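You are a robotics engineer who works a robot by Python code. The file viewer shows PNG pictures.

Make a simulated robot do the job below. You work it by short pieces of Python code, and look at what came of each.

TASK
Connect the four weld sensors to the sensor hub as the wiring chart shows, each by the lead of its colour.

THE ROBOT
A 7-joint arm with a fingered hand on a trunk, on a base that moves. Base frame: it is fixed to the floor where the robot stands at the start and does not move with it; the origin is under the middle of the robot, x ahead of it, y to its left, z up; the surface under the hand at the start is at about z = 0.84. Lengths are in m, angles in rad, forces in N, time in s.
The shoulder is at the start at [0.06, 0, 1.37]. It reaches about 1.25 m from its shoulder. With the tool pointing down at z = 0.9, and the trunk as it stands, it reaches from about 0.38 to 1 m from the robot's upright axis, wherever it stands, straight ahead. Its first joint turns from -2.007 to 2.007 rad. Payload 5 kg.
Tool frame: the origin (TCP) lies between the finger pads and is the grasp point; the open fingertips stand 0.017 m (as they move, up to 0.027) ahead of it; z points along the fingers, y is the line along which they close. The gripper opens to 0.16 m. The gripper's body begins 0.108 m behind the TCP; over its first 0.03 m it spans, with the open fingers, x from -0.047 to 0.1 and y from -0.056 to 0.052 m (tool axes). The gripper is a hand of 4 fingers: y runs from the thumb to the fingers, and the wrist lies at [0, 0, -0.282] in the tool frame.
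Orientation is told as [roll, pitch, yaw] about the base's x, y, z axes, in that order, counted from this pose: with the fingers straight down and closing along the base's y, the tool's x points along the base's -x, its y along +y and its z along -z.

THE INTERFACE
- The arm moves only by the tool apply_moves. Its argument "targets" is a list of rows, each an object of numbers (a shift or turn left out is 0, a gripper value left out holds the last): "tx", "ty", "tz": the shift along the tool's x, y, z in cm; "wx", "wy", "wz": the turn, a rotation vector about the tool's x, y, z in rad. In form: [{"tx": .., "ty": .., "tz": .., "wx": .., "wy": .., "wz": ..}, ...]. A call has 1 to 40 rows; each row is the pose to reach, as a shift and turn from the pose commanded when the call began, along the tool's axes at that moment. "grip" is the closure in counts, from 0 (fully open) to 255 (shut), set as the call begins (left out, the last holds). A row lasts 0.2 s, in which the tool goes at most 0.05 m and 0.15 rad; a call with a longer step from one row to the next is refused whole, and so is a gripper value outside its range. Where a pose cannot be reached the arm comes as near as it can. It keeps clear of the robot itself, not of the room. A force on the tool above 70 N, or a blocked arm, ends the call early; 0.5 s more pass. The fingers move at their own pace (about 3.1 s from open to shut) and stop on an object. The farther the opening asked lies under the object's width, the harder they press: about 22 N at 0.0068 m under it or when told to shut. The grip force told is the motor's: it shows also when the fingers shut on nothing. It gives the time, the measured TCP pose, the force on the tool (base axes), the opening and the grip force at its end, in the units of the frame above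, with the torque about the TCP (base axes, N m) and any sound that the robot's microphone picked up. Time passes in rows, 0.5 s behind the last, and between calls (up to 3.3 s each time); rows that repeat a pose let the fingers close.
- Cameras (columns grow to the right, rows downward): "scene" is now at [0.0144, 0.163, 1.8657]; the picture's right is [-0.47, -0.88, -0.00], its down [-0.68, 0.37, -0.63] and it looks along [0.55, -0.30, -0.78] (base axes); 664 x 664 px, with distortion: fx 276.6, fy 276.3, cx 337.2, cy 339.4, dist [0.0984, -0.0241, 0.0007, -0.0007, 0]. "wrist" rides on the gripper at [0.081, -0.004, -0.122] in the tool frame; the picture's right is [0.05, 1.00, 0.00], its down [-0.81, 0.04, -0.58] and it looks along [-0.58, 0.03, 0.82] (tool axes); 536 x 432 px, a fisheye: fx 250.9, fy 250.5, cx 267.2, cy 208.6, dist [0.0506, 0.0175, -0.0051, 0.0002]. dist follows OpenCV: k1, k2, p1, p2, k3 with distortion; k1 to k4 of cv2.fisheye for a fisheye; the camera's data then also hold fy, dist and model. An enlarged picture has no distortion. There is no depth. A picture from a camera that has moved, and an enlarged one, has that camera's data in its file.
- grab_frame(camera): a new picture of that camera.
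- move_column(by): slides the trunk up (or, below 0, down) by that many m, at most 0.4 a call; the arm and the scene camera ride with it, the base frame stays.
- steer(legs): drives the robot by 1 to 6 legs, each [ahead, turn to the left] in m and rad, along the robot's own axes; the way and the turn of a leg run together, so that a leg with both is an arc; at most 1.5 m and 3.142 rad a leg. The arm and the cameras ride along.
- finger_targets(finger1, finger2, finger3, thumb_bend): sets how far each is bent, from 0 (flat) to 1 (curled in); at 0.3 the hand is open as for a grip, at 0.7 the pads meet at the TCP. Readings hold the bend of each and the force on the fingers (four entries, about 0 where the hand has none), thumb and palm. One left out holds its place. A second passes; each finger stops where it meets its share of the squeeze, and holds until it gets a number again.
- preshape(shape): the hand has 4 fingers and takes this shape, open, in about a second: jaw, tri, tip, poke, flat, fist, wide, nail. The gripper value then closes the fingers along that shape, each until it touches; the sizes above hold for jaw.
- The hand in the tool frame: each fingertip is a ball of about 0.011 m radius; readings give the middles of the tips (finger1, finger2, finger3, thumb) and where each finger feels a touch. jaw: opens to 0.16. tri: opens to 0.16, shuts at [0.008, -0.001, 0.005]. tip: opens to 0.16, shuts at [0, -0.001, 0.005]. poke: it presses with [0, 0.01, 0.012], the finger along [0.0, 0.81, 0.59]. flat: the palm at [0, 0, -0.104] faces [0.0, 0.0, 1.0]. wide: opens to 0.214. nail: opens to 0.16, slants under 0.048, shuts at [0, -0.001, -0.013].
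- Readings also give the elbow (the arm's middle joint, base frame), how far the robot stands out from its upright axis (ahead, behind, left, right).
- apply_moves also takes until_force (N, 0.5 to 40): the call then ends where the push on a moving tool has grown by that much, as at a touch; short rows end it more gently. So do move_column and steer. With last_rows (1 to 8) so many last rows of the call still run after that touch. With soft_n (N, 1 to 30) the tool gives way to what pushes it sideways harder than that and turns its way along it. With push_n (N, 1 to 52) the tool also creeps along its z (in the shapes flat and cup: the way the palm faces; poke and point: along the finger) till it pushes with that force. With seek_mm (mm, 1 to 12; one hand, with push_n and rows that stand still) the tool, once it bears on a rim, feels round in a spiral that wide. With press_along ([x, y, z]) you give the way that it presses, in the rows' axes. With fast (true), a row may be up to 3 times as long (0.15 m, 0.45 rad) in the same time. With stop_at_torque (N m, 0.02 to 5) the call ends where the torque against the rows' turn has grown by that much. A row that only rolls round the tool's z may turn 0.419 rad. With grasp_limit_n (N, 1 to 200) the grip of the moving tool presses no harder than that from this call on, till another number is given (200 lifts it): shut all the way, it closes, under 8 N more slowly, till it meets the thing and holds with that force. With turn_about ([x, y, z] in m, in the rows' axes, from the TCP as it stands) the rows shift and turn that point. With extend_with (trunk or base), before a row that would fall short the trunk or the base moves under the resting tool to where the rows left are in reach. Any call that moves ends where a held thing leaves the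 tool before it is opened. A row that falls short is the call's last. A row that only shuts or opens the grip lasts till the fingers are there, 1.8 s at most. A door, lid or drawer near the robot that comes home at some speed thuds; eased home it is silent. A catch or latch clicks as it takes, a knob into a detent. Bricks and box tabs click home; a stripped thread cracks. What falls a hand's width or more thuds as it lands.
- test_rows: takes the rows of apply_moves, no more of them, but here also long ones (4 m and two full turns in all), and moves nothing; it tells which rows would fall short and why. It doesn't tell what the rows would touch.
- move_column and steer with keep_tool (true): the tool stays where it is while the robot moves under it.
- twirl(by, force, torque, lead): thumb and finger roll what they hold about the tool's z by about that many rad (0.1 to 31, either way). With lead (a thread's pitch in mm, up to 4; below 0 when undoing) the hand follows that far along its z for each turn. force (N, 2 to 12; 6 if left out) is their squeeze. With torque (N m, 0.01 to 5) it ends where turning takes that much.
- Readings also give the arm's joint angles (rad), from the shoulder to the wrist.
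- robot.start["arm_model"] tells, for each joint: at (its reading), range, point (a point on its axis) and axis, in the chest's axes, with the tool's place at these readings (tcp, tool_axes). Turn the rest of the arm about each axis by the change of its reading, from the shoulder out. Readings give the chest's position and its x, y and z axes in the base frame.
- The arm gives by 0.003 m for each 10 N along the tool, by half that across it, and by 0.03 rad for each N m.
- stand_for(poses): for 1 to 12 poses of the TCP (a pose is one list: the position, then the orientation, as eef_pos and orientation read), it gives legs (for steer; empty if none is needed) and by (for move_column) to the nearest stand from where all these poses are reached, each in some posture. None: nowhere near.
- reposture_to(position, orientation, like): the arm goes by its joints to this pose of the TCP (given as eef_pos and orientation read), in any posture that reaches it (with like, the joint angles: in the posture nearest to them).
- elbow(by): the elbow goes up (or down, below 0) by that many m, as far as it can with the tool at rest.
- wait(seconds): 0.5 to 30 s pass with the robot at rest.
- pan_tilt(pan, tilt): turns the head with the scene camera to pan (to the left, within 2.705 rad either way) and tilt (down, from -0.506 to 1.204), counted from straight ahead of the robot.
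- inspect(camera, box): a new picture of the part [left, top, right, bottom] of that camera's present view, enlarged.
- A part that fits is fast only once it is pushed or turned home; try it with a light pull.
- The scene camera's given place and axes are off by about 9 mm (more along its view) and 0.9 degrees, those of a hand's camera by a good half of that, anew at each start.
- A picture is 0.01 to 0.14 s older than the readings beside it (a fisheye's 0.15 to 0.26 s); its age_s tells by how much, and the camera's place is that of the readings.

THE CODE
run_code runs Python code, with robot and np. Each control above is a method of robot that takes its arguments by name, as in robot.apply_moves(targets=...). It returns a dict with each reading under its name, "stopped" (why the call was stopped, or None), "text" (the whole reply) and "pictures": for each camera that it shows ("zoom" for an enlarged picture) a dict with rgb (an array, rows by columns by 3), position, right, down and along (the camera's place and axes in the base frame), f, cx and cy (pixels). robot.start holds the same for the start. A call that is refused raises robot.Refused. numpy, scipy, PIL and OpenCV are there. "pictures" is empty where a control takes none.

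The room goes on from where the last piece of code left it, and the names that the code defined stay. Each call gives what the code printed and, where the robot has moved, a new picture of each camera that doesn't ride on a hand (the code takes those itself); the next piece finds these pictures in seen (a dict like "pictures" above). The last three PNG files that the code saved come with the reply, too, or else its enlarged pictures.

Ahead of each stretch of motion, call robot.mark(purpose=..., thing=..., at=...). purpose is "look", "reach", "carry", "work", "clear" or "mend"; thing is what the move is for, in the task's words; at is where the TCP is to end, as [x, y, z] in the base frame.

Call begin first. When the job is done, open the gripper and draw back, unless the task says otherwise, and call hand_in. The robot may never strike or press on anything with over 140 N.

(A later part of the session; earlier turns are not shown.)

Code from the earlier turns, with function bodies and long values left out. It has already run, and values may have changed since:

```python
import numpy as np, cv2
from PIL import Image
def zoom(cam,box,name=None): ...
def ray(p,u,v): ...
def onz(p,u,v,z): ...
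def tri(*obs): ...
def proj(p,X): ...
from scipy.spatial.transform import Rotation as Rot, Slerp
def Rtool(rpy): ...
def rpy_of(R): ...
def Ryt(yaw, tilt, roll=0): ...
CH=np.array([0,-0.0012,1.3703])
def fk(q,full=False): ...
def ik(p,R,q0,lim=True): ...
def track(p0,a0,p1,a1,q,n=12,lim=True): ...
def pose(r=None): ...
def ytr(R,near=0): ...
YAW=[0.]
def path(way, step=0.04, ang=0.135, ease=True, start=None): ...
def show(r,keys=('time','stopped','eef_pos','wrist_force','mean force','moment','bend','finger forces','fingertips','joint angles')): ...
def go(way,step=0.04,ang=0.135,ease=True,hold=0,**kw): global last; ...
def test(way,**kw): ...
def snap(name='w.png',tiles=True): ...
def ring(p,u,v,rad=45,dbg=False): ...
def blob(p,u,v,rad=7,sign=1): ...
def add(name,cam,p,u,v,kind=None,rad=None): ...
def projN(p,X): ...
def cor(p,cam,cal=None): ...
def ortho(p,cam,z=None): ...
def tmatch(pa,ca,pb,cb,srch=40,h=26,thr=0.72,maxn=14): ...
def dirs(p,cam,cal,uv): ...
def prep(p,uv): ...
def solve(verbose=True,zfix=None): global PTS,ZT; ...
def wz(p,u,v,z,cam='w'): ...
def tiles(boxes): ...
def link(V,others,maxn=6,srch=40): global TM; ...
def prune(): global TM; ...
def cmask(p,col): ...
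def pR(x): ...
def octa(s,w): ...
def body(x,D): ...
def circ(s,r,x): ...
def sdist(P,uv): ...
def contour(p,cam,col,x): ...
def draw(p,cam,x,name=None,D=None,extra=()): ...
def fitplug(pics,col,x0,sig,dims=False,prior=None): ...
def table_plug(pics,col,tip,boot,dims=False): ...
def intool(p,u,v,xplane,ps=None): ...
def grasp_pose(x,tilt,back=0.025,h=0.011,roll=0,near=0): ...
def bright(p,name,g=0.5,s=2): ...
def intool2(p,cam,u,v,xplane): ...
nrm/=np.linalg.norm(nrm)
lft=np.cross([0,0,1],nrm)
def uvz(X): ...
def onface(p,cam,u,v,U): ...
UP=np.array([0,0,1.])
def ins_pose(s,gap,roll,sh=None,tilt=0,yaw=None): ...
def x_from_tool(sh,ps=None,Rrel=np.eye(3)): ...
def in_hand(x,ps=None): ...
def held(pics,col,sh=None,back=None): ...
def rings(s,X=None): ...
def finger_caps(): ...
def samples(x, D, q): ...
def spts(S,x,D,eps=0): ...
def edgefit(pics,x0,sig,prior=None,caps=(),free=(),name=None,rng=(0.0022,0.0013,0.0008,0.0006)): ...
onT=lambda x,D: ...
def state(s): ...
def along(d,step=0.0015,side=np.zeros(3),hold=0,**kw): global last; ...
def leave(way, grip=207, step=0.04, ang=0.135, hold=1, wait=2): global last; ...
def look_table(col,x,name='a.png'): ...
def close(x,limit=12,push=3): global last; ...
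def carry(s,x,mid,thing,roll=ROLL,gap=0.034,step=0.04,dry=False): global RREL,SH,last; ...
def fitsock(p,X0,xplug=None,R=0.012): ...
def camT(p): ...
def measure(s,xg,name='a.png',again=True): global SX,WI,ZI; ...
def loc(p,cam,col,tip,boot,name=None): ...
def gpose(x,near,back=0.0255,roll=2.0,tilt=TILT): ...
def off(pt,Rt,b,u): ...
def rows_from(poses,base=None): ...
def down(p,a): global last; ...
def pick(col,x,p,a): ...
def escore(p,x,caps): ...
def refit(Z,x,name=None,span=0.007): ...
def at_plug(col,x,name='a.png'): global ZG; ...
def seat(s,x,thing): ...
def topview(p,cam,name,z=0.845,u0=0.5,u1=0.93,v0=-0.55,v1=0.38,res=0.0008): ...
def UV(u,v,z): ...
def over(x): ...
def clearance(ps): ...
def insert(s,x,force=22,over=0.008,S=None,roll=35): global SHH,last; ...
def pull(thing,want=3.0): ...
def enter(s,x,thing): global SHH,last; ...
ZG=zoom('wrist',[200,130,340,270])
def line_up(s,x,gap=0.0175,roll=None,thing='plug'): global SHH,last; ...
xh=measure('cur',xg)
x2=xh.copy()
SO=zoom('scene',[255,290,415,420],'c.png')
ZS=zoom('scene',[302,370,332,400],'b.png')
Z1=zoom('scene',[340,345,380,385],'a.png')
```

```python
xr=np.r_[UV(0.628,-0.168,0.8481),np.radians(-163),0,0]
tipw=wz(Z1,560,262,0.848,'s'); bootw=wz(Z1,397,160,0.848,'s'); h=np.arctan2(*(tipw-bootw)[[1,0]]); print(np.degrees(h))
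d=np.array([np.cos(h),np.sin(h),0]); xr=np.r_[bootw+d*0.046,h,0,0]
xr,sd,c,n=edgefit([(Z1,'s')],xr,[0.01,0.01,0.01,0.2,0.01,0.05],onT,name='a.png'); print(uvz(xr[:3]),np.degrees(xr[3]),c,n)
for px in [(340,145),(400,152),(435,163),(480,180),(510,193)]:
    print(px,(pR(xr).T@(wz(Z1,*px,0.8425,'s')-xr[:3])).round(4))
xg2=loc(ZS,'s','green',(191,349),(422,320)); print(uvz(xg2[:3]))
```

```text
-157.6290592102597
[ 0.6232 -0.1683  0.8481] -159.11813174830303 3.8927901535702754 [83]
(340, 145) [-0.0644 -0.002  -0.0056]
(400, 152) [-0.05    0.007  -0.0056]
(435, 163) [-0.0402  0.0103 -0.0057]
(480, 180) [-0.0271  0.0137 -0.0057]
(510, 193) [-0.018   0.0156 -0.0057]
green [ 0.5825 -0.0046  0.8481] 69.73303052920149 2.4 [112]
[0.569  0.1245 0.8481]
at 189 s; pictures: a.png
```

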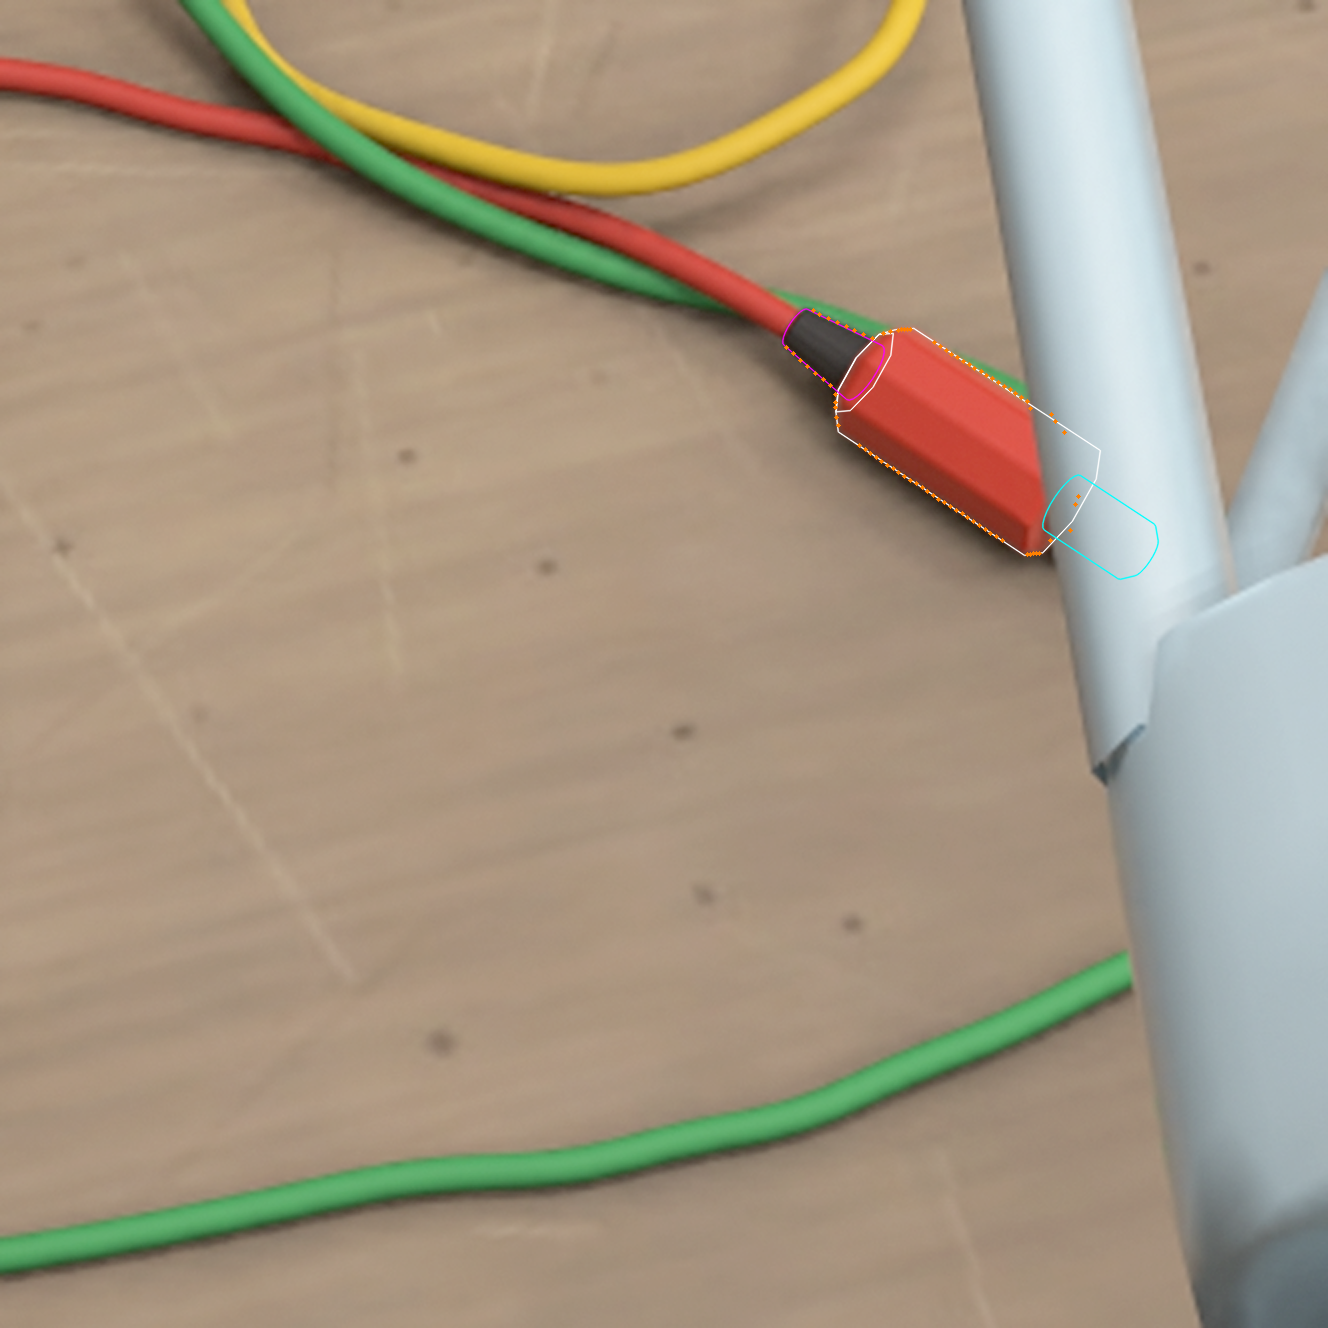

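```python
g=robot.grab_frame(camera='scene')['pictures']['scene']
Z1=zoom('scene',[235,380,395,540],'a.png')
Z2=zoom('scene',[380,330,540,490],'b.png')
print(ray(g,275,492), g['position'])
```

```text
(array([0.0148, 0.1633, 1.874 ]), array([ 0.2524,  0.0783, -0.9644])) [0.0148 0.1633 1.874 ]
at 189 s; pictures: a.png, b.png
```

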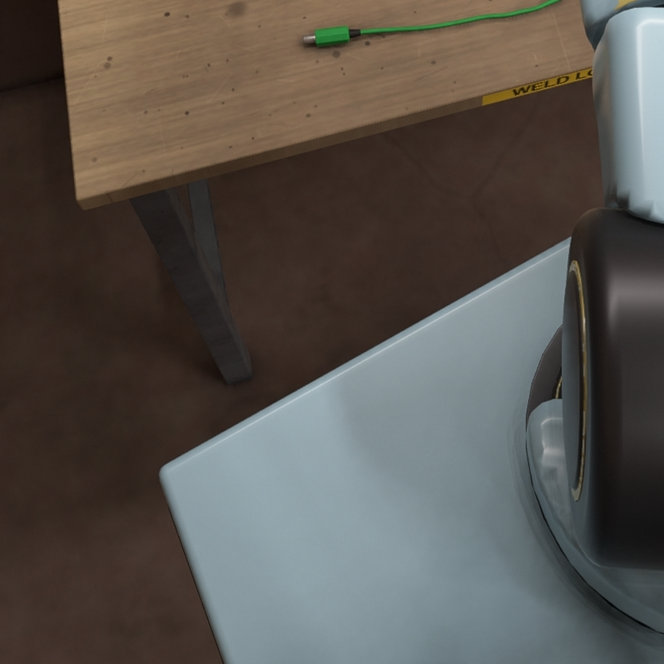

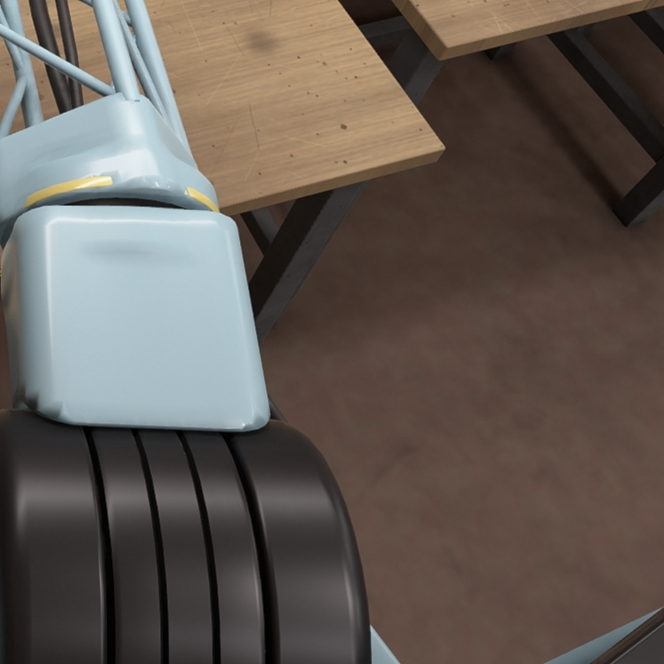

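```python
for nm,pic,px,z in [('table FL',Z1,(77,202),0.84),('table edge',Z1,(560,75),0.84),('table FR',Z2,(445,150),0.84),('leg foot a',Z1,(228,385),0.0),('leg foot b',Z1,(253,377),0.0)]:
    X=wz(pic,*px,z,'s'); print(nm,X.round(3),uvz(X).round(3))
for z in (0.2,0.3,0.35,0.4,0.5):
    print(z,wz(Z1,160,470,z,'s').round(3),wz(Z1,570,237,z,'s').round(3),wz(Z1,225,660,z,'s').round(3))
for z in (0.2,0.4,0.6,0.78): print('R leg',z,uvz(wz(Z2,262,340,z,'s')).round(3),uvz(wz(Z2,362,186,z,'s')).round(3),uvz(wz(Z2,297,200,z,'s')).round(3))
print(robot.start['text'])
```

```text
table FL [0.536 0.264 0.84 ] [0.464 0.376 0.84 ]
table edge [ 0.431 -0.203  0.84 ] [ 0.465 -0.103  0.84 ]
table FR [ 0.312 -0.725  0.84 ] [ 0.465 -0.638  0.84 ]
leg foot a [0.574 0.226 0.   ] [0.51  0.347 0.   ]
leg foot b [0.566 0.187 0.   ] [0.511 0.308 0.   ]
0.2 [0.459 0.337 0.2  ] [ 0.463 -0.3    0.2  ] [0.229 0.34  0.2  ]
0.3 [0.432 0.327 0.3  ] [ 0.435 -0.273  0.3  ] [0.215 0.329 0.3  ]
0.35 [0.418 0.322 0.35 ] [ 0.422 -0.259  0.35 ] [0.209 0.324 0.35 ]
0.4 [0.405 0.317 0.4  ] [ 0.408 -0.245  0.4  ] [0.202 0.319 0.4  ]
0.5 [0.378 0.307 0.5  ] [ 0.381 -0.217  0.5  ] [0.188 0.309 0.5  ]
R leg 0.2 [ 0.543 -0.659  0.2  ] [ 0.745 -0.952  0.2  ] [ 0.75  -0.835  0.2  ]
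R leg 0.4 [ 0.475 -0.561  0.4  ] [ 0.653 -0.82   0.4  ] [ 0.657 -0.717  0.4  ]
R leg 0.6 [ 0.406 -0.464  0.6  ] [ 0.56  -0.688  0.6  ] [ 0.564 -0.599  0.6  ]
R leg 0.78 [ 0.345 -0.376  0.78 ] [ 0.477 -0.569  0.78 ] [ 0.481 -0.492  0.78 ]
time: 0.0
eef_pos: [0.5172, -0.4635, 1.1599]
orientation: [0.0, 0.0, 0.0]
wrist_force: [0.0, -0.3, -0.5]
moment: [-0.02, -0.02, -0.02]
grip_width: 0.16
finger_force: 0.1
shape: jaw
bend: [0.3, 0.3, 0.3, 0.3]
finger forces: [0.0, 0.0, 0.0, 0.1, 0.0, 0.0]
fingertips: [[0.0296, 0.0904, 0.0071], [-0.0002, 0.0896, 0.0065], [-0.03, 0.0902, 0.0068], [-0.0006, -0.092, 0.0035]]
joint angles: [1.112, 0.634, 0.422, 1.831, -0.36, 0.754, -2.066]
elbow: [0.2212, -0.2843, 1.7489]
trunk travel left (down, up): [-0.725, 0.265]
robot x, y, heading: [0.0025, -0.0008, 0.0]
stands out: [0.585, 0.31, 0.35, 0.571]
chest position: [-0.0, -0.0012, 1.3703]
chest axes: [[1.0, 0.0, -0.0001], [0.0, 1.0, 0.0001], [0.0001, -0.0001, 1.0]]
head pan, tilt: [-0.494, 0.89]
at 189 s; pictures: none, as the robot has not moved
```

```python
Z3=zoom('scene',[455,470,515,530],'a.png')
Z4=zoom('scene',[260,440,320,500],'b.png')
Z5=zoom('scene',[260,480,420,640],'c.png')
```

```text
at 189 s; pictures: a.png, b.png, c.png
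```

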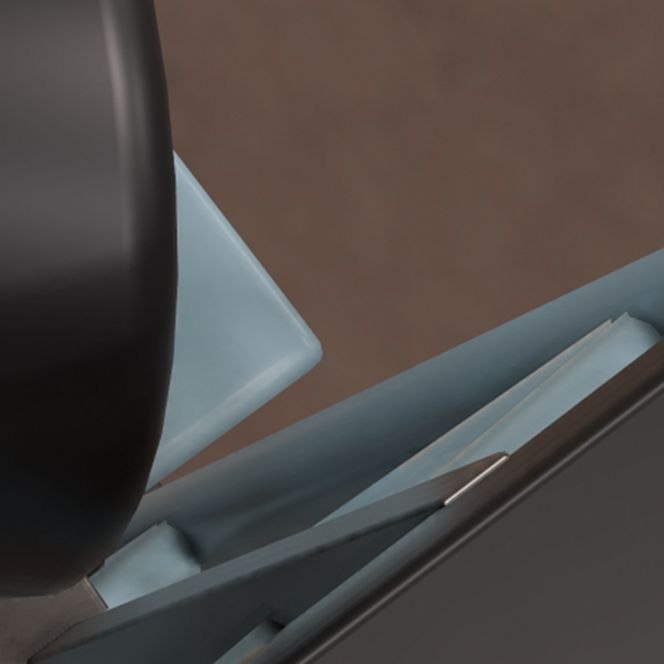

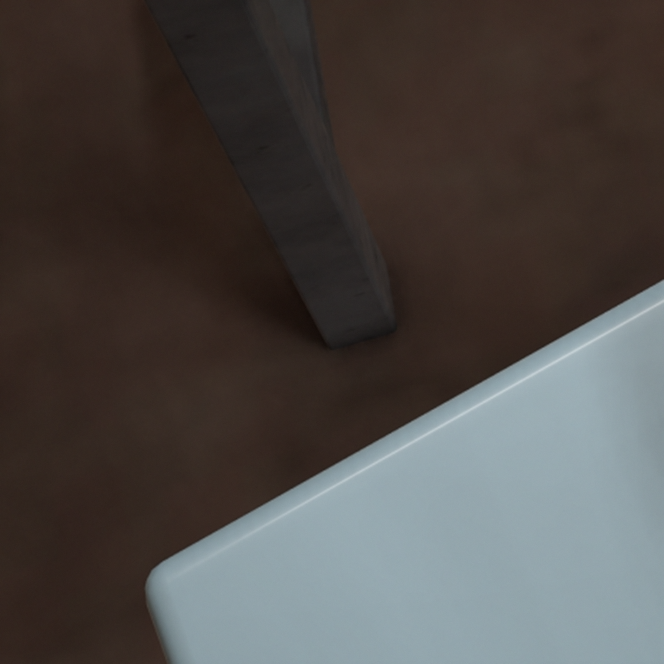

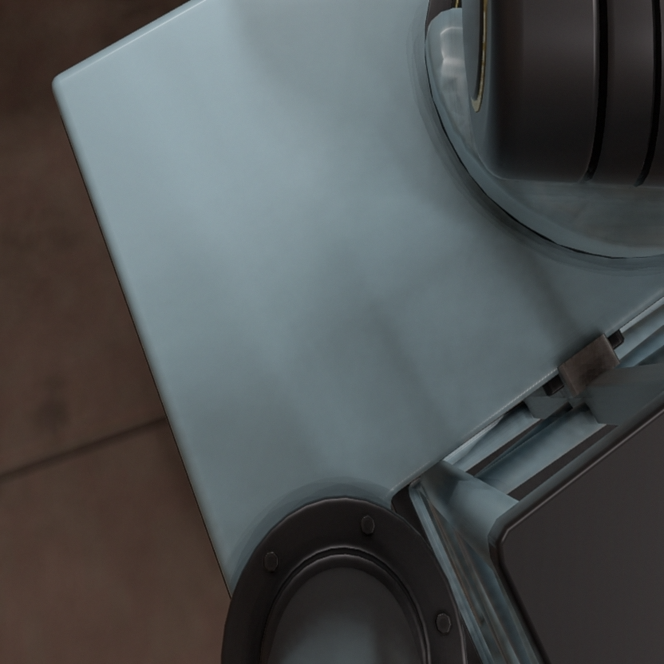

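```python
for z in (0.2,0.4,0.6,0.8,0.9,1.0,1.05,1.1,1.15,1.2):
    print(z,wz(Z4,146,575,z,'s').round(3),wz(Z3,324,352,z,'s').round(3),wz(Z3,175,152,z,'s').round(3),wz(Z5,400,490,z,'s').round(3))
pv,av=ins_pose('volt',-0.005,34,np.array([-0.0225,-0.001,-0.002]),tilt=14); pg,ag=ins_pose('gas',-0.005,34,np.array([-0.0225,-0.001,-0.002]),tilt=14)
pr,ar=gpose(xr,-160,roll=1.8); pg2,ag2=gpose(xg2,70,roll=1.8)
P=lambda p,a:[float(v) for v in np.r_[p,rpy_of(Ryt(*a))]]
print(robot.stand_for(poses=[P(pv,av),P(pg,ag),P(pr,ar)])['text'])
print(robot.stand_for(poses=[P(pv,av),P(pg,ag),P(pr,ar),P(pg2,ag2)])['text'])
print(robot.stand_for(poses=[P(pg,ag),P(pr,ar),P(pg2,ag2)])['text'])
```

```text
0.2 [0.46  0.338 0.2  ] [-0.088 -0.616  0.2  ] [ 0.008 -0.617  0.2  ] [-0.092  0.146  0.2  ]
0.4 [0.406 0.318 0.4  ] [-0.077 -0.523  0.4  ] [ 0.008 -0.524  0.4  ] [-0.081  0.149  0.4  ]
0.6 [0.351 0.298 0.6  ] [-0.067 -0.43   0.6  ] [ 0.007 -0.431  0.6  ] [-0.069  0.151  0.6  ]
0.8 [0.297 0.278 0.8  ] [-0.056 -0.337  0.8  ] [ 0.006 -0.338  0.8  ] [-0.058  0.154  0.8  ]
0.9 [0.27  0.268 0.9  ] [-0.051 -0.291  0.9  ] [ 0.006 -0.292  0.9  ] [-0.053  0.155  0.9  ]
1.0 [0.243 0.257 1.   ] [-0.045 -0.245  1.   ] [ 0.005 -0.246  1.   ] [-0.047  0.156  1.   ]
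1.05 [0.23  0.252 1.05 ] [-0.043 -0.222  1.05 ] [ 0.005 -0.222  1.05 ] [-0.045  0.157  1.05 ]
1.1 [0.216 0.247 1.1  ] [-0.04  -0.198  1.1  ] [ 0.005 -0.199  1.1  ] [-0.042  0.158  1.1  ]
1.15 [0.202 0.242 1.15 ] [-0.037 -0.175  1.15 ] [ 0.005 -0.176  1.15 ] [-0.039  0.158  1.15 ]
1.2 [0.189 0.237 1.2  ] [-0.035 -0.152  1.2  ] [ 0.004 -0.153  1.2  ] [-0.036  0.159  1.2  ]
legs: [[0.0, -0.983], [0.2704, 0.0], [0.0, 0.983]]
by: 0.0
legs: [[0.0, -0.983], [0.2704, 0.0], [0.0, 0.983]]
by: 0.0
legs: [[0.0, -0.785], [0.2121, 0.0], [0.0, 0.785]]
by: 0.0
at 189 s; pictures: scene
```

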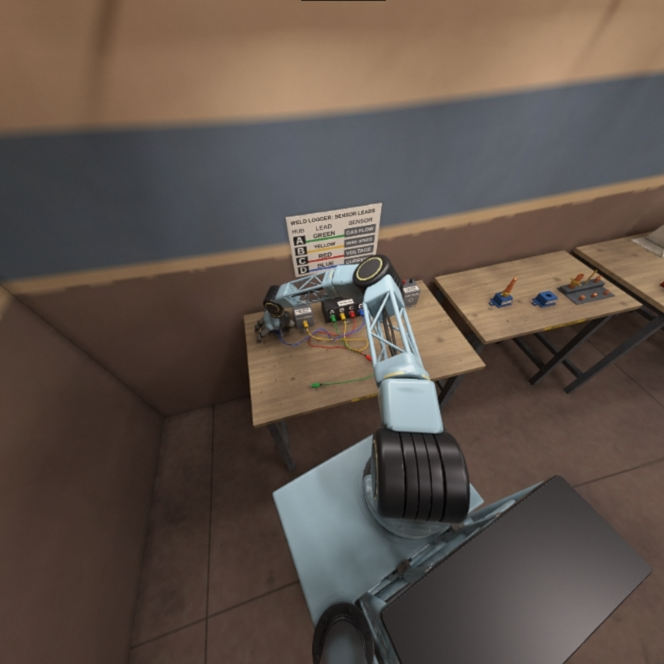

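```python
x=xg2.copy(); p,a=gpose(x,70,back=0.0255,roll=1.8); print(uvz(p),a)
pt,Rt=pose()
way=[(off(pt,Rt,0.005,0.02),(-11.3,15,6)),(off(pt,Rt,0.04,0.052),(-6,14.5,5)),(UV(0.72,0.17,0.945),(25,14,3.5)),(p+UP*0.058+nrm*0.025,(a[0]-8,14,2.2)),(p+UP*0.026,a)]
test(way); clearance(path(way))
```

```text
[0.5652 0.1026 0.8415] (np.float64(69.73303052920149), 14, 1.8)
14 every row is in reach
fingertips at the last pose, as now bent (base frame): [[0.474, -0.018, 0.859], [0.558, -0.022, 0.88], [0.493, 0.037, 0.873], [0.589, -0.034, 0.882]]
u,v,z [0.88  0.217 0.895] yaw -11.0 table 0.041 face -0.012
u,v,z [0.818 0.208 0.932] yaw -3.0 table 0.075 face 0.064
u,v,z [0.764 0.189 0.942] yaw 12.0 table 0.085 face 0.142
u,v,z [0.716 0.168 0.945] yaw 26.0 table 0.087 face 0.215
u,v,z [0.663 0.139 0.936] yaw 41.0 table 0.076 face 0.196
u,v,z [0.613 0.11  0.913] yaw 55.0 table 0.053 face 0.24
u,v,z [0.572 0.102 0.878] yaw 67.0 table 0.017 face 0.248
at 189 s; pictures: scene
```

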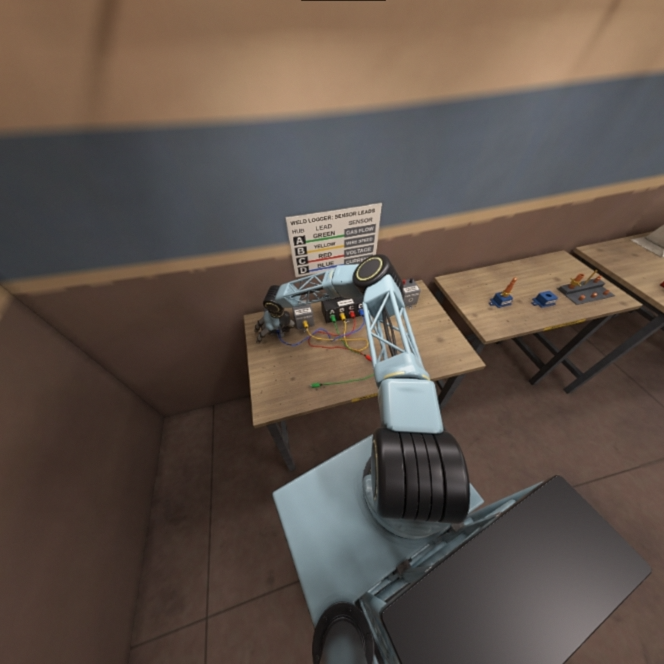

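```python
robot.mark(purpose='reach',thing='green lead: loose plug',at=[float(v) for v in p])
leave(way,hold=1)
x=over(x); p,a=gpose(x,70,back=0.0255,roll=1.8); print(p-pose()[0],a)
```

```text
17 rows
time=193.9; eef_pos=[0.5715, -0.0242, 0.8686]; wrist_force=[-0.4, -0.5, 0.3]; moment=[0.01, -0.01, 0.02]; bend=[0.01, 0.67, 0.02, 0.53]; finger forces=[0.1, 0.0, 0.0, 0.1, 0.0, 0.0]; fingertips=[[0.0302, 0.1252, -0.0152], [-0.0005, 0.0256, -0.012], [-0.0303, 0.1238, -0.0154], [-0.0003, -0.0287, -0.014]]; joint angles=[0.979, 1.398, 0.883, 2.089, -1.686, 0.648, -1.733] ytr [69.9  14.39  2.  ]
plug [ 0.5784 -0.0082  0.8479] [70.0144  0.5639 -0.1534] 32.2 [79] score 1.71 in hand [-0.0117 -0.0017  0.0244] [  0.1404 -13.8306  -2.1166]
shift [-0.0041 -0.0035 -0.0002] 0.28139018431822804
[-0.0015 -0.0045 -0.0271] (np.float64(70.01442071351971), 14, 1.8)
at 194 s; pictures: scene, c.png, a.png
```

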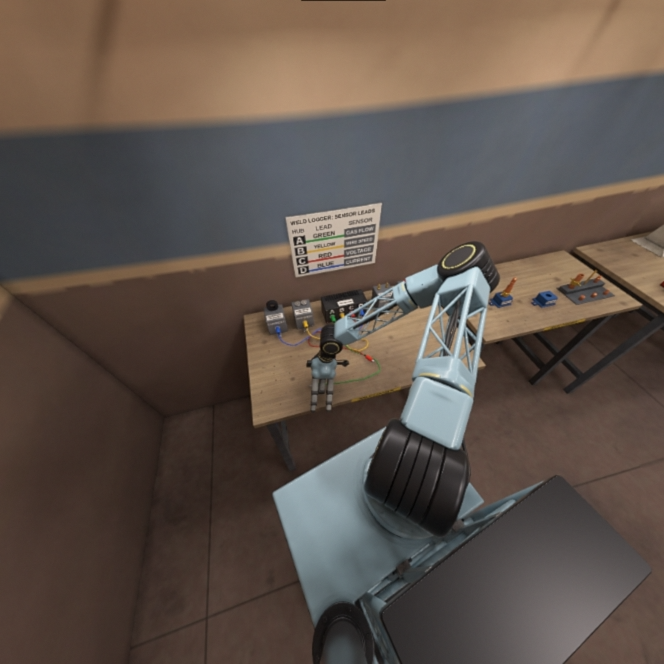

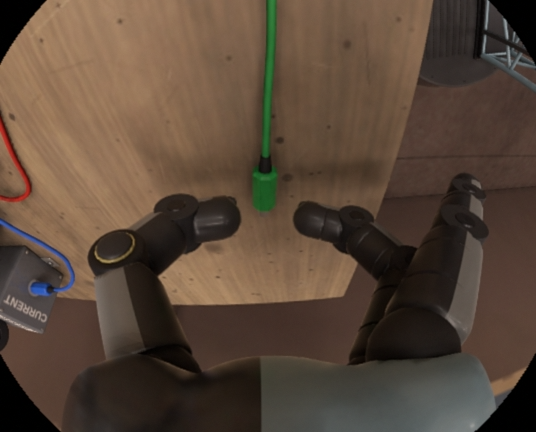

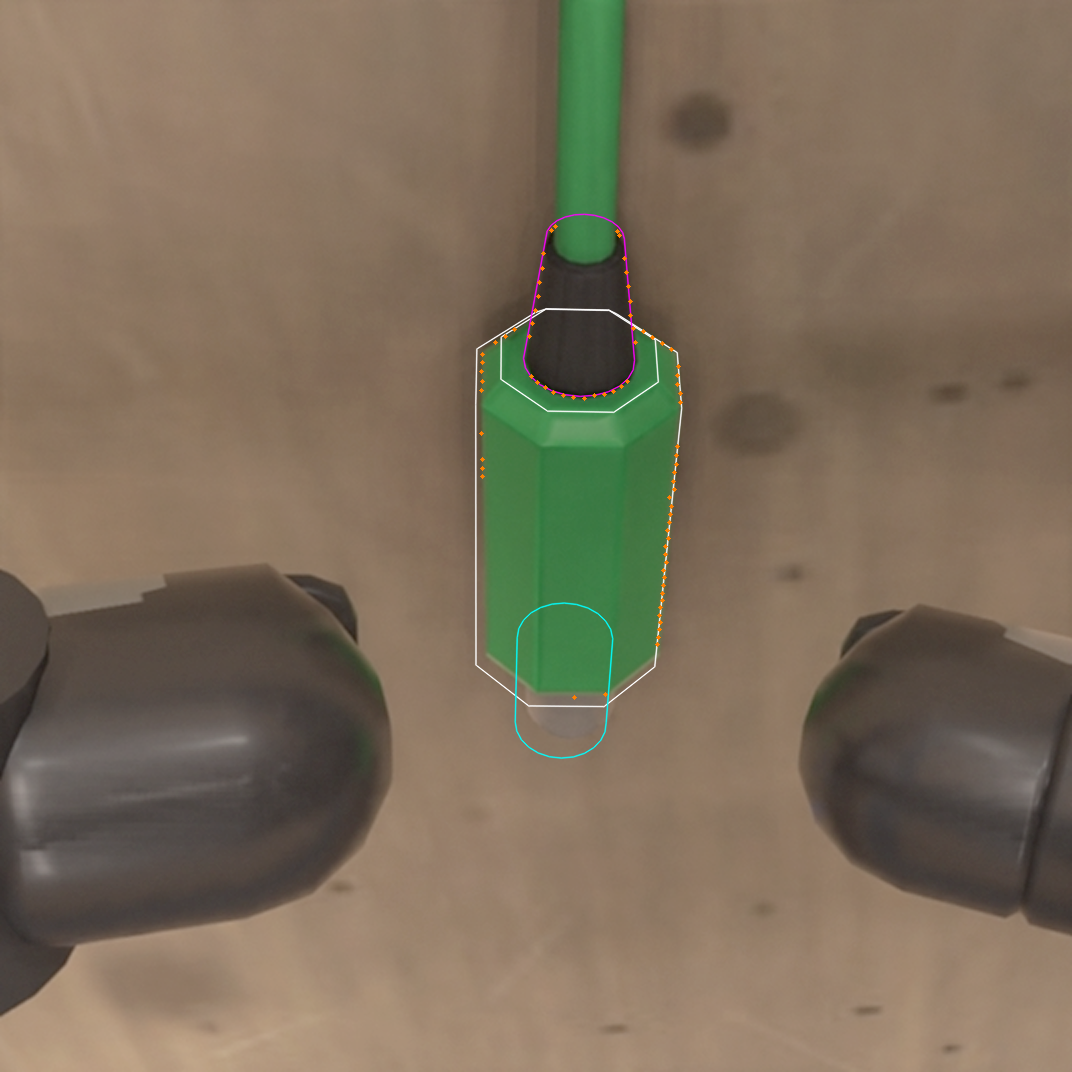

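```python
x[:2]=0.65*xg2[:2]+0.35*x[:2]
p,a=gpose(x,70,back=0.0255,roll=1.8)
x=pick('green',x,p,a)
W=snap('c.png')
```

```text
time=196.2; stopped=stopped in row 9: the force on the tool changed by as much as was asked; the commanded pose now lies on the row's line, as far along as the tool got; eef_pos=[0.5732, -0.0277, 0.841]; wrist_force=[0.5, -0.1, -0.3]; moment=[0.01, 0.01, 0.05]; bend=[0.01, 0.67, 0.02, 0.53]; finger forces=[0.0, 0.0, 0.0, 0.0, 0.6, 0.0]; fingertips=[[0.0302, 0.1252, -0.0152], [-0.0005, 0.0256, -0.012], [-0.0303, 0.1238, -0.0154], [-0.0003, -0.0287, -0.014]]; joint angles=[0.96, 1.429, 0.852, 2.061, -1.733, 0.639, -1.707] ytr [69.78 13.81  1.61]
[None, None, None, [0.0079, -0.0193, -0.0013]]
plug [ 0.5824 -0.0057  0.8471] [69.657  -0.5414 -0.9112] 38.5 [114] score 2.46 in hand [-0.0246 -0.0008 -0.0003] [ -0.1445 -14.3515  -2.5593]
time=198.9; eef_pos=[0.5719, -0.0255, 0.8398]; wrist_force=[-1.5, 1.0, 4.1]; mean force=[-0.62, 0.26, 3.35]; moment=[0.07, 0.14, 0.03]; bend=[0.19, 0.73, 0.21, 0.56]; finger forces=[1.0, 10.1, 1.7, 0.1, 11.3, 0.0]; fingertips=[[0.0294, 0.104, 0.0008], [0.0005, 0.0141, -0.012], [-0.0296, 0.1029, 0.0021], [0.0006, -0.0217, -0.0151]]; joint angles=[0.958, 1.431, 0.85, 2.059, -1.728, 0.637, -1.71] ytr [69.79 13.87  1.89]
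[[0.0298, 0.0912, -0.0046], [-0.0004, 0.0061, -0.0115], [-0.029, 0.0992, 0.0098], [0.0012, -0.011, -0.0108]] 0.0109 12.0
plug [ 0.5823 -0.0053  0.8476] [67.9117 -0.3592 -0.6845] 29.6 [65] score 1.84 in hand [-0.0238 -0.0025 -0.0023] [ -1.9534 -14.1624  -3.043 ]
at 199 s; pictures: scene, a.png, b.png, c.png
```

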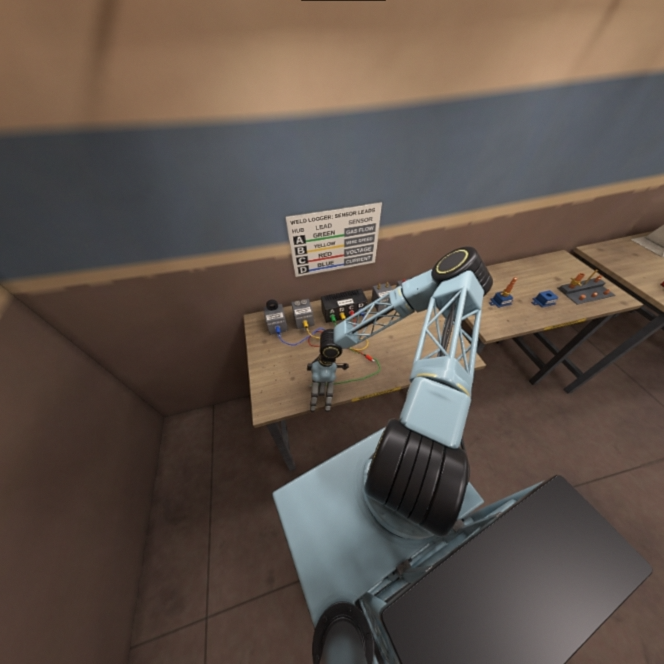

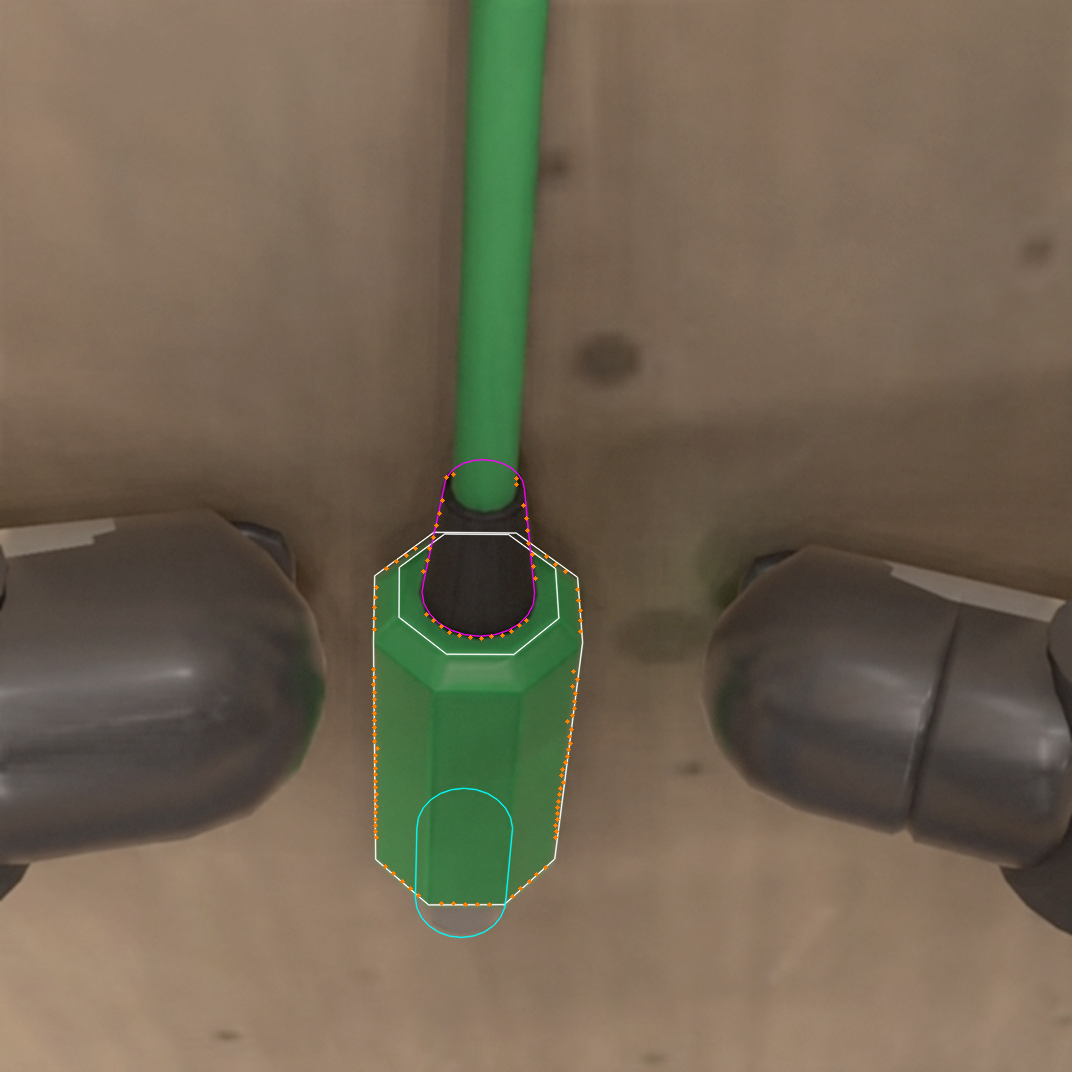

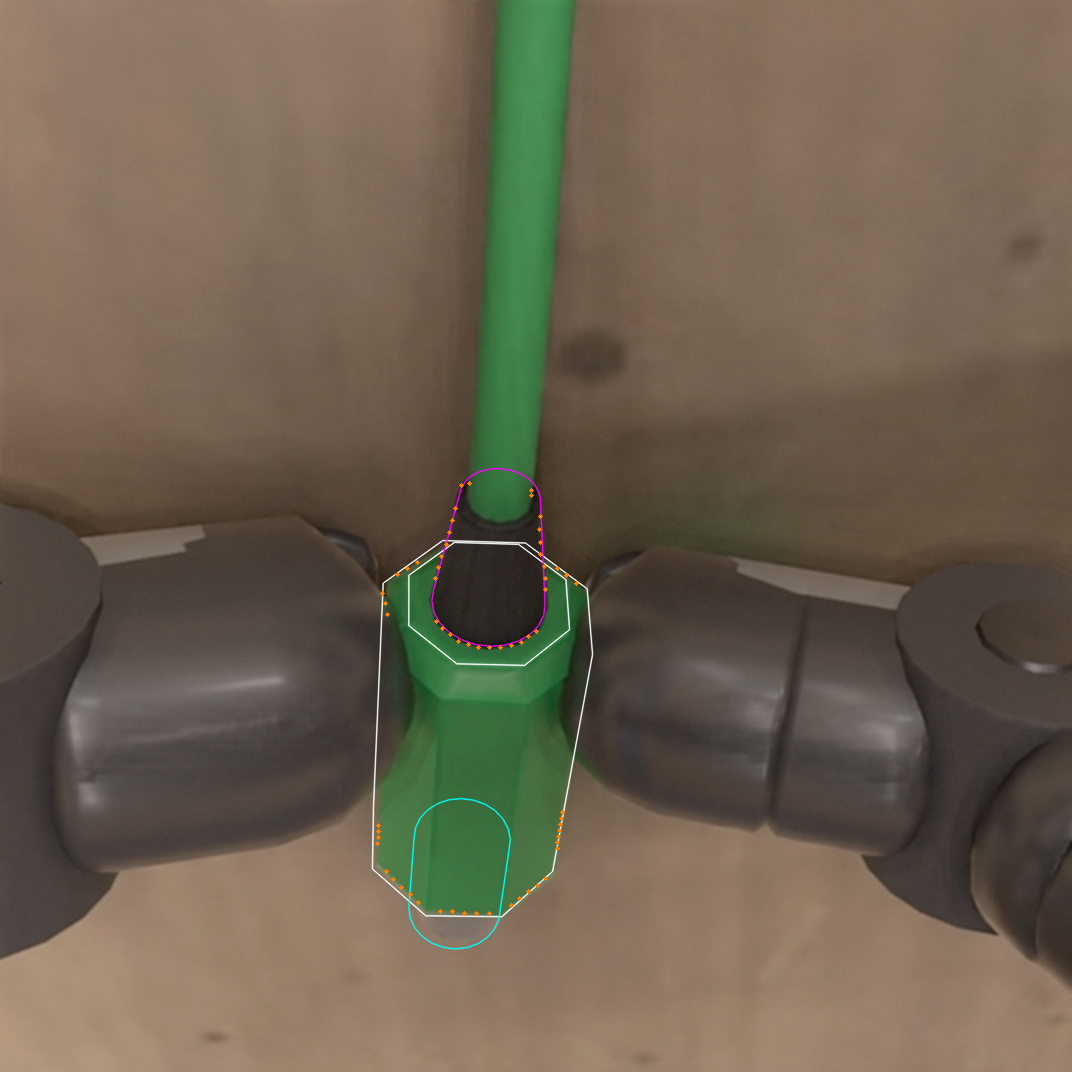

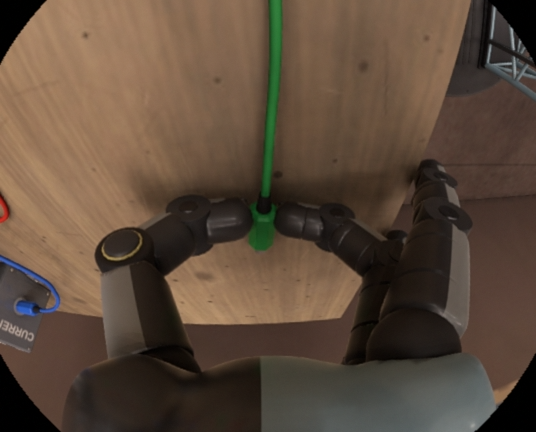

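```python
xg=x.copy(); ZGg=ZG
Zb=zoom('wrist',[420,0,536,116]); bright(Zb,'a.png',0.5,1.5)
Wq=cor(W,'w') if False else None
pt,Rt=pose(); SH,an=in_hand(xg); a0=ytr(Rt,YAW[0])
way=[(pt+UP*0.018,tuple(a0)),(UV(0.57,0.075,0.905),(62,14,3)),(UV(0.58,0.02,0.975),(45,14,6)),(UV(0.60,-0.02,1.01),(32,14,9))]
ps=[(pt+UP*0.006,Rt),(pt+UP*0.014,Rt)]+path(way,step=0.033,start=(pt+UP*0.014,Rt))
print(len(ps),robot.test_rows(targets=rows_from(ps))['text'])
```

```text
10 every row is in reach
fingertips at the last pose, as now bent (base frame): [[0.501, -0.08, 1.017], [0.572, -0.144, 1.023], [0.553, -0.052, 1.03], [0.591, -0.174, 1.021]]
at 199 s; pictures: scene, a.png
```

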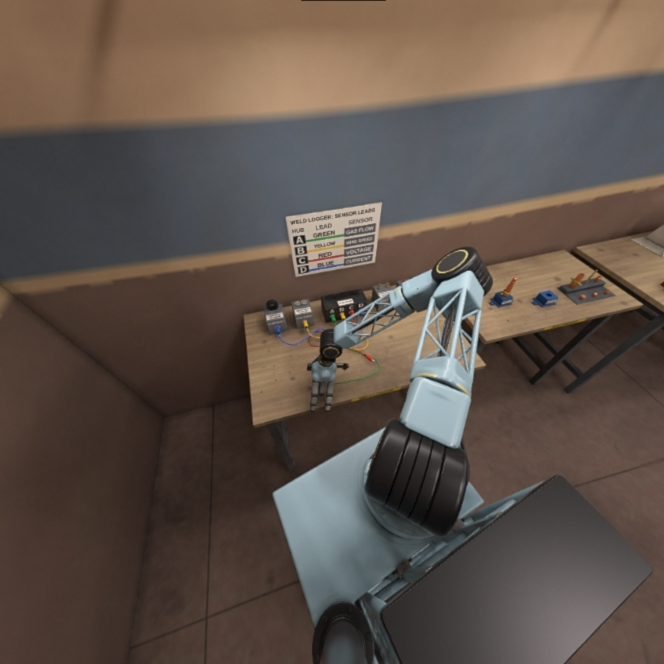

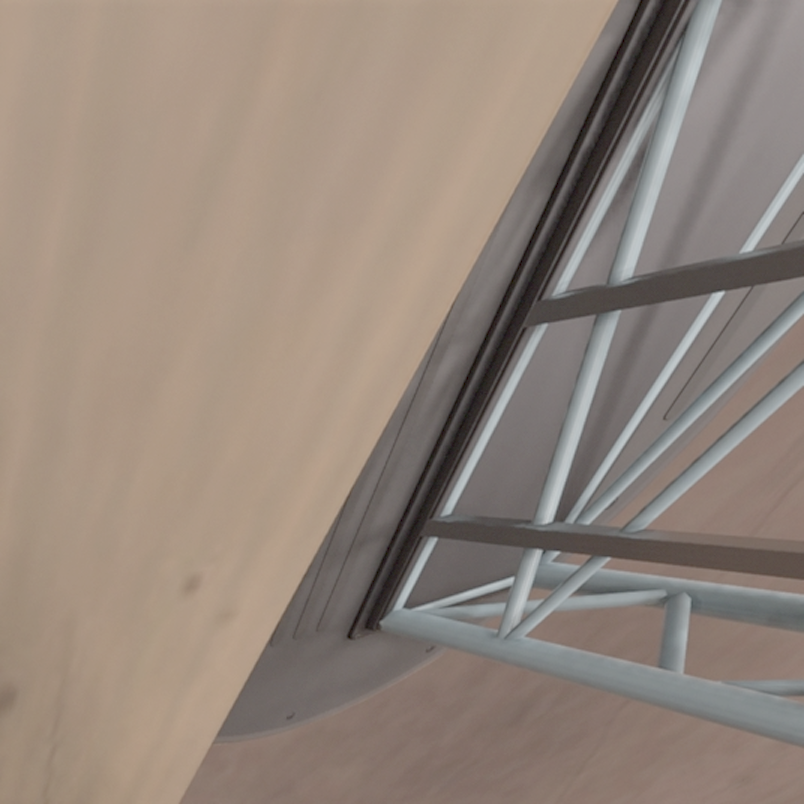

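```python
print(CH)
def stand(legs):
    X=np.array([0.0025,-0.0008]); th=0
    for d,t in legs:
        for i in range(100): th+=t/200; X=X+d/100*np.array([np.cos(th),np.sin(th)]); th+=t/200
    return X,th
q=np.array([1.143, 1.759, 1.25, 0.974, -0.852, 0.993, -1.747])
for legs in ([[0.115,-0.66]],[[0.13,-0.62]],[[0.035,-0.52],[0.09,-0.08]]):
    X,th=stand(legs); Rb=Rot.from_euler('z',th).as_matrix(); o=np.r_[X-[0.0025,-0.0008],0]
    print(legs,'corner u',round((Rb@[0.248,0.257,0]+np.r_[X,0])@nrm,3),'hand',uvz(Rb@UV(0.60,-0.02,1.01)+o).round(3))
    for nm,p_,a_ in (('volt',pv,av),('gas',pg,ag),('r1',pr,ar)):
        r=ik(Rb.T@(p_-o),Rb.T@Ryt(*a_),q); print('  ',nm,r)
print(robot.test_rows(targets=rows_from([(pt+UP*0.1,Rt),(pg,Ryt(*ag))]))['text'])
```

```text
[ 0.     -0.0012  1.3703]
[[0.115, -0.66]] corner u 0.448 hand [ 0.574 -0.396  1.01 ]
   volt (array([ 0.669 ,  1.7789,  1.3017,  0.77  , -0.8507,  1.2416, -2.0385]), np.float64(1.9807854230132822e-05))
   gas (array([ 0.7438,  1.74  ,  1.2433,  1.1994, -0.9364,  0.9999, -1.758 ]), np.float64(2.7147320426618555e-06))
   r1 (array([-0.5723,  1.109 , -0.3054,  2.0027,  0.4331,  0.2579,  0.5273]), np.float64(5.6039713265009355e-05))
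[[0.13, -0.62]] corner u 0.458 hand [ 0.604 -0.376  1.01 ]
   volt (array([ 0.7541,  1.7726,  1.2921,  0.8339, -0.8589,  1.2254, -2.0259]), np.float64(1.5070493911231841e-05))
   gas (array([ 0.8185,  1.7334,  1.2326,  1.2445, -0.9424,  0.9884, -1.7523]), np.float64(3.5502846227481076e-06))
   r1 (array([-0.5273,  1.1051, -0.3058,  2.0393,  0.4885,  0.2273,  0.4639]), np.float64(5.5994376355323e-05))
[[0.035, -0.52], [0.09, -0.08]] corner u 0.447 hand [ 0.603 -0.386  1.01 ]
   volt (array([ 0.7726,  1.7691,  1.2874,  0.8767, -0.8648,  1.1963, -1.9917]), np.float64(1.2248379907224444e-05))
   gas (array([ 0.8211,  1.7301,  1.2274,  1.2625, -0.9477,  0.9651, -1.7233]), np.float64(4.470303130057545e-06))
   r1 (array([-0.5414,  1.1057, -0.3035,  2.0277,  0.4737,  0.244 ,  0.5142]), np.float64(5.611189840572629e-05))
every row is in reach
fingertips at the last pose, as now bent (base frame): [[0.787, -0.435, 0.933], [0.793, -0.524, 0.899], [0.842, -0.456, 0.943], [0.786, -0.554, 0.882]]
at 199 s; pictures: scene
```

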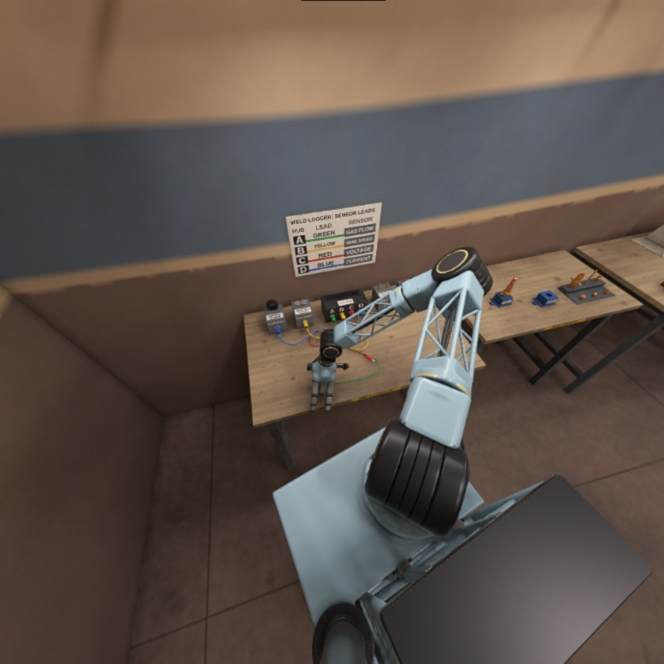

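```python
way=[(pt+UP*0.03,(a0[0]-1,14,2)),(UV(0.572,0.075,0.91),(60,14,4)),(UV(0.585,0.025,0.975),(43,14,8)),(UV(0.605,-0.01,1.01),(30,14,12))]
ps=[(pt+UP*0.006,Rt),(pt+UP*0.014,Rt)]+path(way,step=0.033,start=(pt+UP*0.014,Rt))
t=robot.test_rows(targets=rows_from(ps))['text']; print(len(ps),t)
assert t.startswith('every row')
robot.mark(purpose='carry',thing='green lead: plug to the gas flow sensor',at=[float(v) for v in ins_pose('gas',0,34,SH,tilt=14)[0]])
last=robot.apply_moves(targets=rows_from(ps),grasp_limit_n=200); YAW[0]=ytr(pose()[1],30)[0]; show(last); print(last.get('touch'))
ff=last['finger forces']
if not last['stopped'] and ff[1]>12 and ff[4]>12:
    last=robot.steer(legs=[[0.125,-0.6]]); YAW[0]=ytr(pose()[1],-4)[0]; print(last['text']); print(uvz(pose()[0]))
W=snap('b.png')
```

```text
10 every row is in reach
fingertips at the last pose, as now bent (base frame): [[0.511, -0.069, 1.023], [0.58, -0.135, 1.024], [0.564, -0.043, 1.035], [0.597, -0.166, 1.02]]
time=201.4; eef_pos=[0.5877, -0.1437, 1.0079]; wrist_force=[1.2, 0.1, -0.4]; moment=[-0.02, 0.01, -0.02]; bend=[0.23, 0.73, 0.27, 0.57]; finger forces=[0.0, 19.4, 0.0, 0.0, 18.8, 0.0]; fingertips=[[0.0298, 0.0985, 0.0031], [0.0, 0.0122, -0.0122], [-0.0297, 0.0945, 0.0053], [-0.0003, -0.0198, -0.013]]; joint angles=[1.267, 1.211, 1.073, 2.096, -1.236, 0.709, -1.529] ytr [30.28 13.88 11.8 ]
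[None, [0.0005, 0.006, -0.0116], None, [0.0005, -0.011, -0.0117]]
time: 203.5
eef_pos: [0.5194, -0.4902, 1.009]
orientation: [0.213, -0.239, -0.131]
wrist_force: [-1.0, 0.1, 0.2]
moment: [-0.02, -0.04, -0.02]
grip_width: 0.0089
finger_force: 21.8
shape: nail
bend: [0.23, 0.73, 0.27, 0.57]
finger forces: [0.0, 19.4, 0.0, 0.0, 18.8, 0.1]
fingertips: [[0.0298, 0.0985, 0.0031], [0.0, 0.0122, -0.0122], [-0.0297, 0.0945, 0.0053], [-0.0003, -0.0198, -0.013]]
touch: [-, [-0.0003, 0.0065, -0.0121], -, [0.0003, -0.0115, -0.0114]]
joint angles: [1.265, 1.211, 1.073, 2.094, -1.234, 0.709, -1.531]
elbow: [0.0638, -0.5339, 1.5325]
trunk travel left (down, up): [-0.732, 0.258]
robot x, y, heading: [0.122, -0.0378, -0.613]
stands out: [0.64, 0.31, 0.35, 0.537]
chest position: [0.1179, -0.0371, 1.3767]
chest axes: [[0.8193, -0.5733, 0.0002], [0.5733, 0.8193, 0.0], [-0.0002, 0.0002, 1.0]]
head pan, tilt: [-0.494, 0.888]
[ 0.6151 -0.363   1.009 ]
at 204 s; pictures: scene, b.png
```

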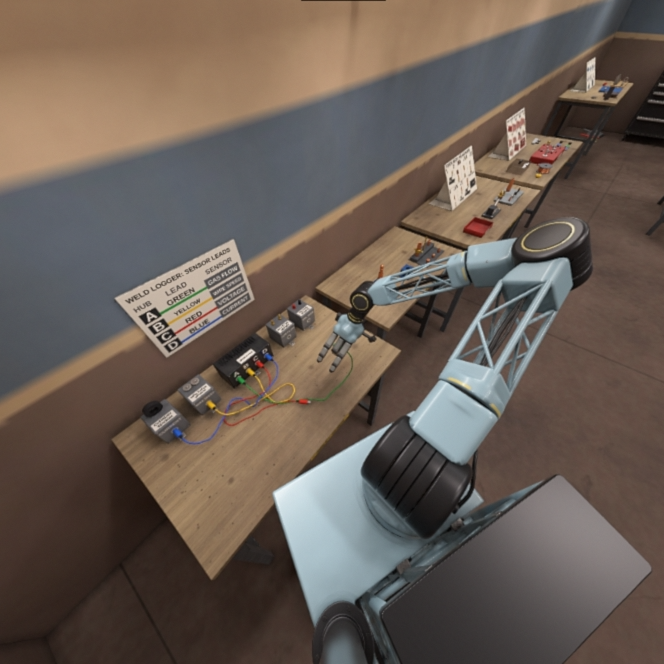

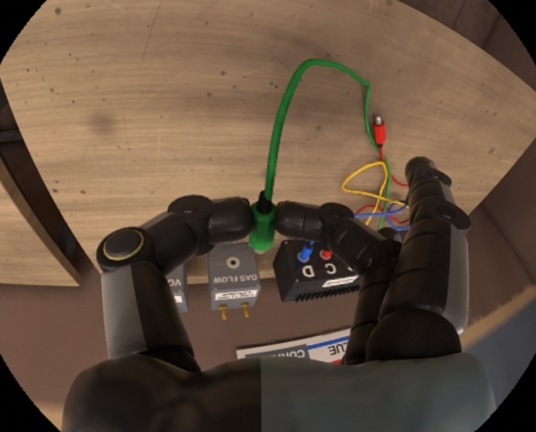

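```python
g=robot.grab_frame(camera='scene')['pictures']['scene']
Zs=zoom('scene',[272,302,317,347]); q=cor(Zs,'s'); im=(255*(Zs['rgb']/255.)**0.7).astype(np.uint8).copy()
for s in ('gas','volt'):
    for V,c in rings(s): cv2.polylines(im,[(projN(q,V)*16).astype(np.int32)],True,c,1,cv2.LINE_AA,4)
Image.fromarray(im).save('a.png')
Zw=zoom('wrist',[200,230,290,320]); q=cor(Zw,'w'); im=(255*(Zw['rgb']/255.)**0.7).astype(np.uint8).copy()
for s in ('gas','volt'):
    for V,c in rings(s): cv2.polylines(im,[(projN(q,V)*16).astype(np.int32)],True,c,1,cv2.LINE_AA,4)
Image.fromarray(im).save('b.png')
SO=zoom('scene',[135,270,385,520]); topview(SO,'s','c.png')
```

```text
at 204 s; pictures: a.png, b.png, c.png
```

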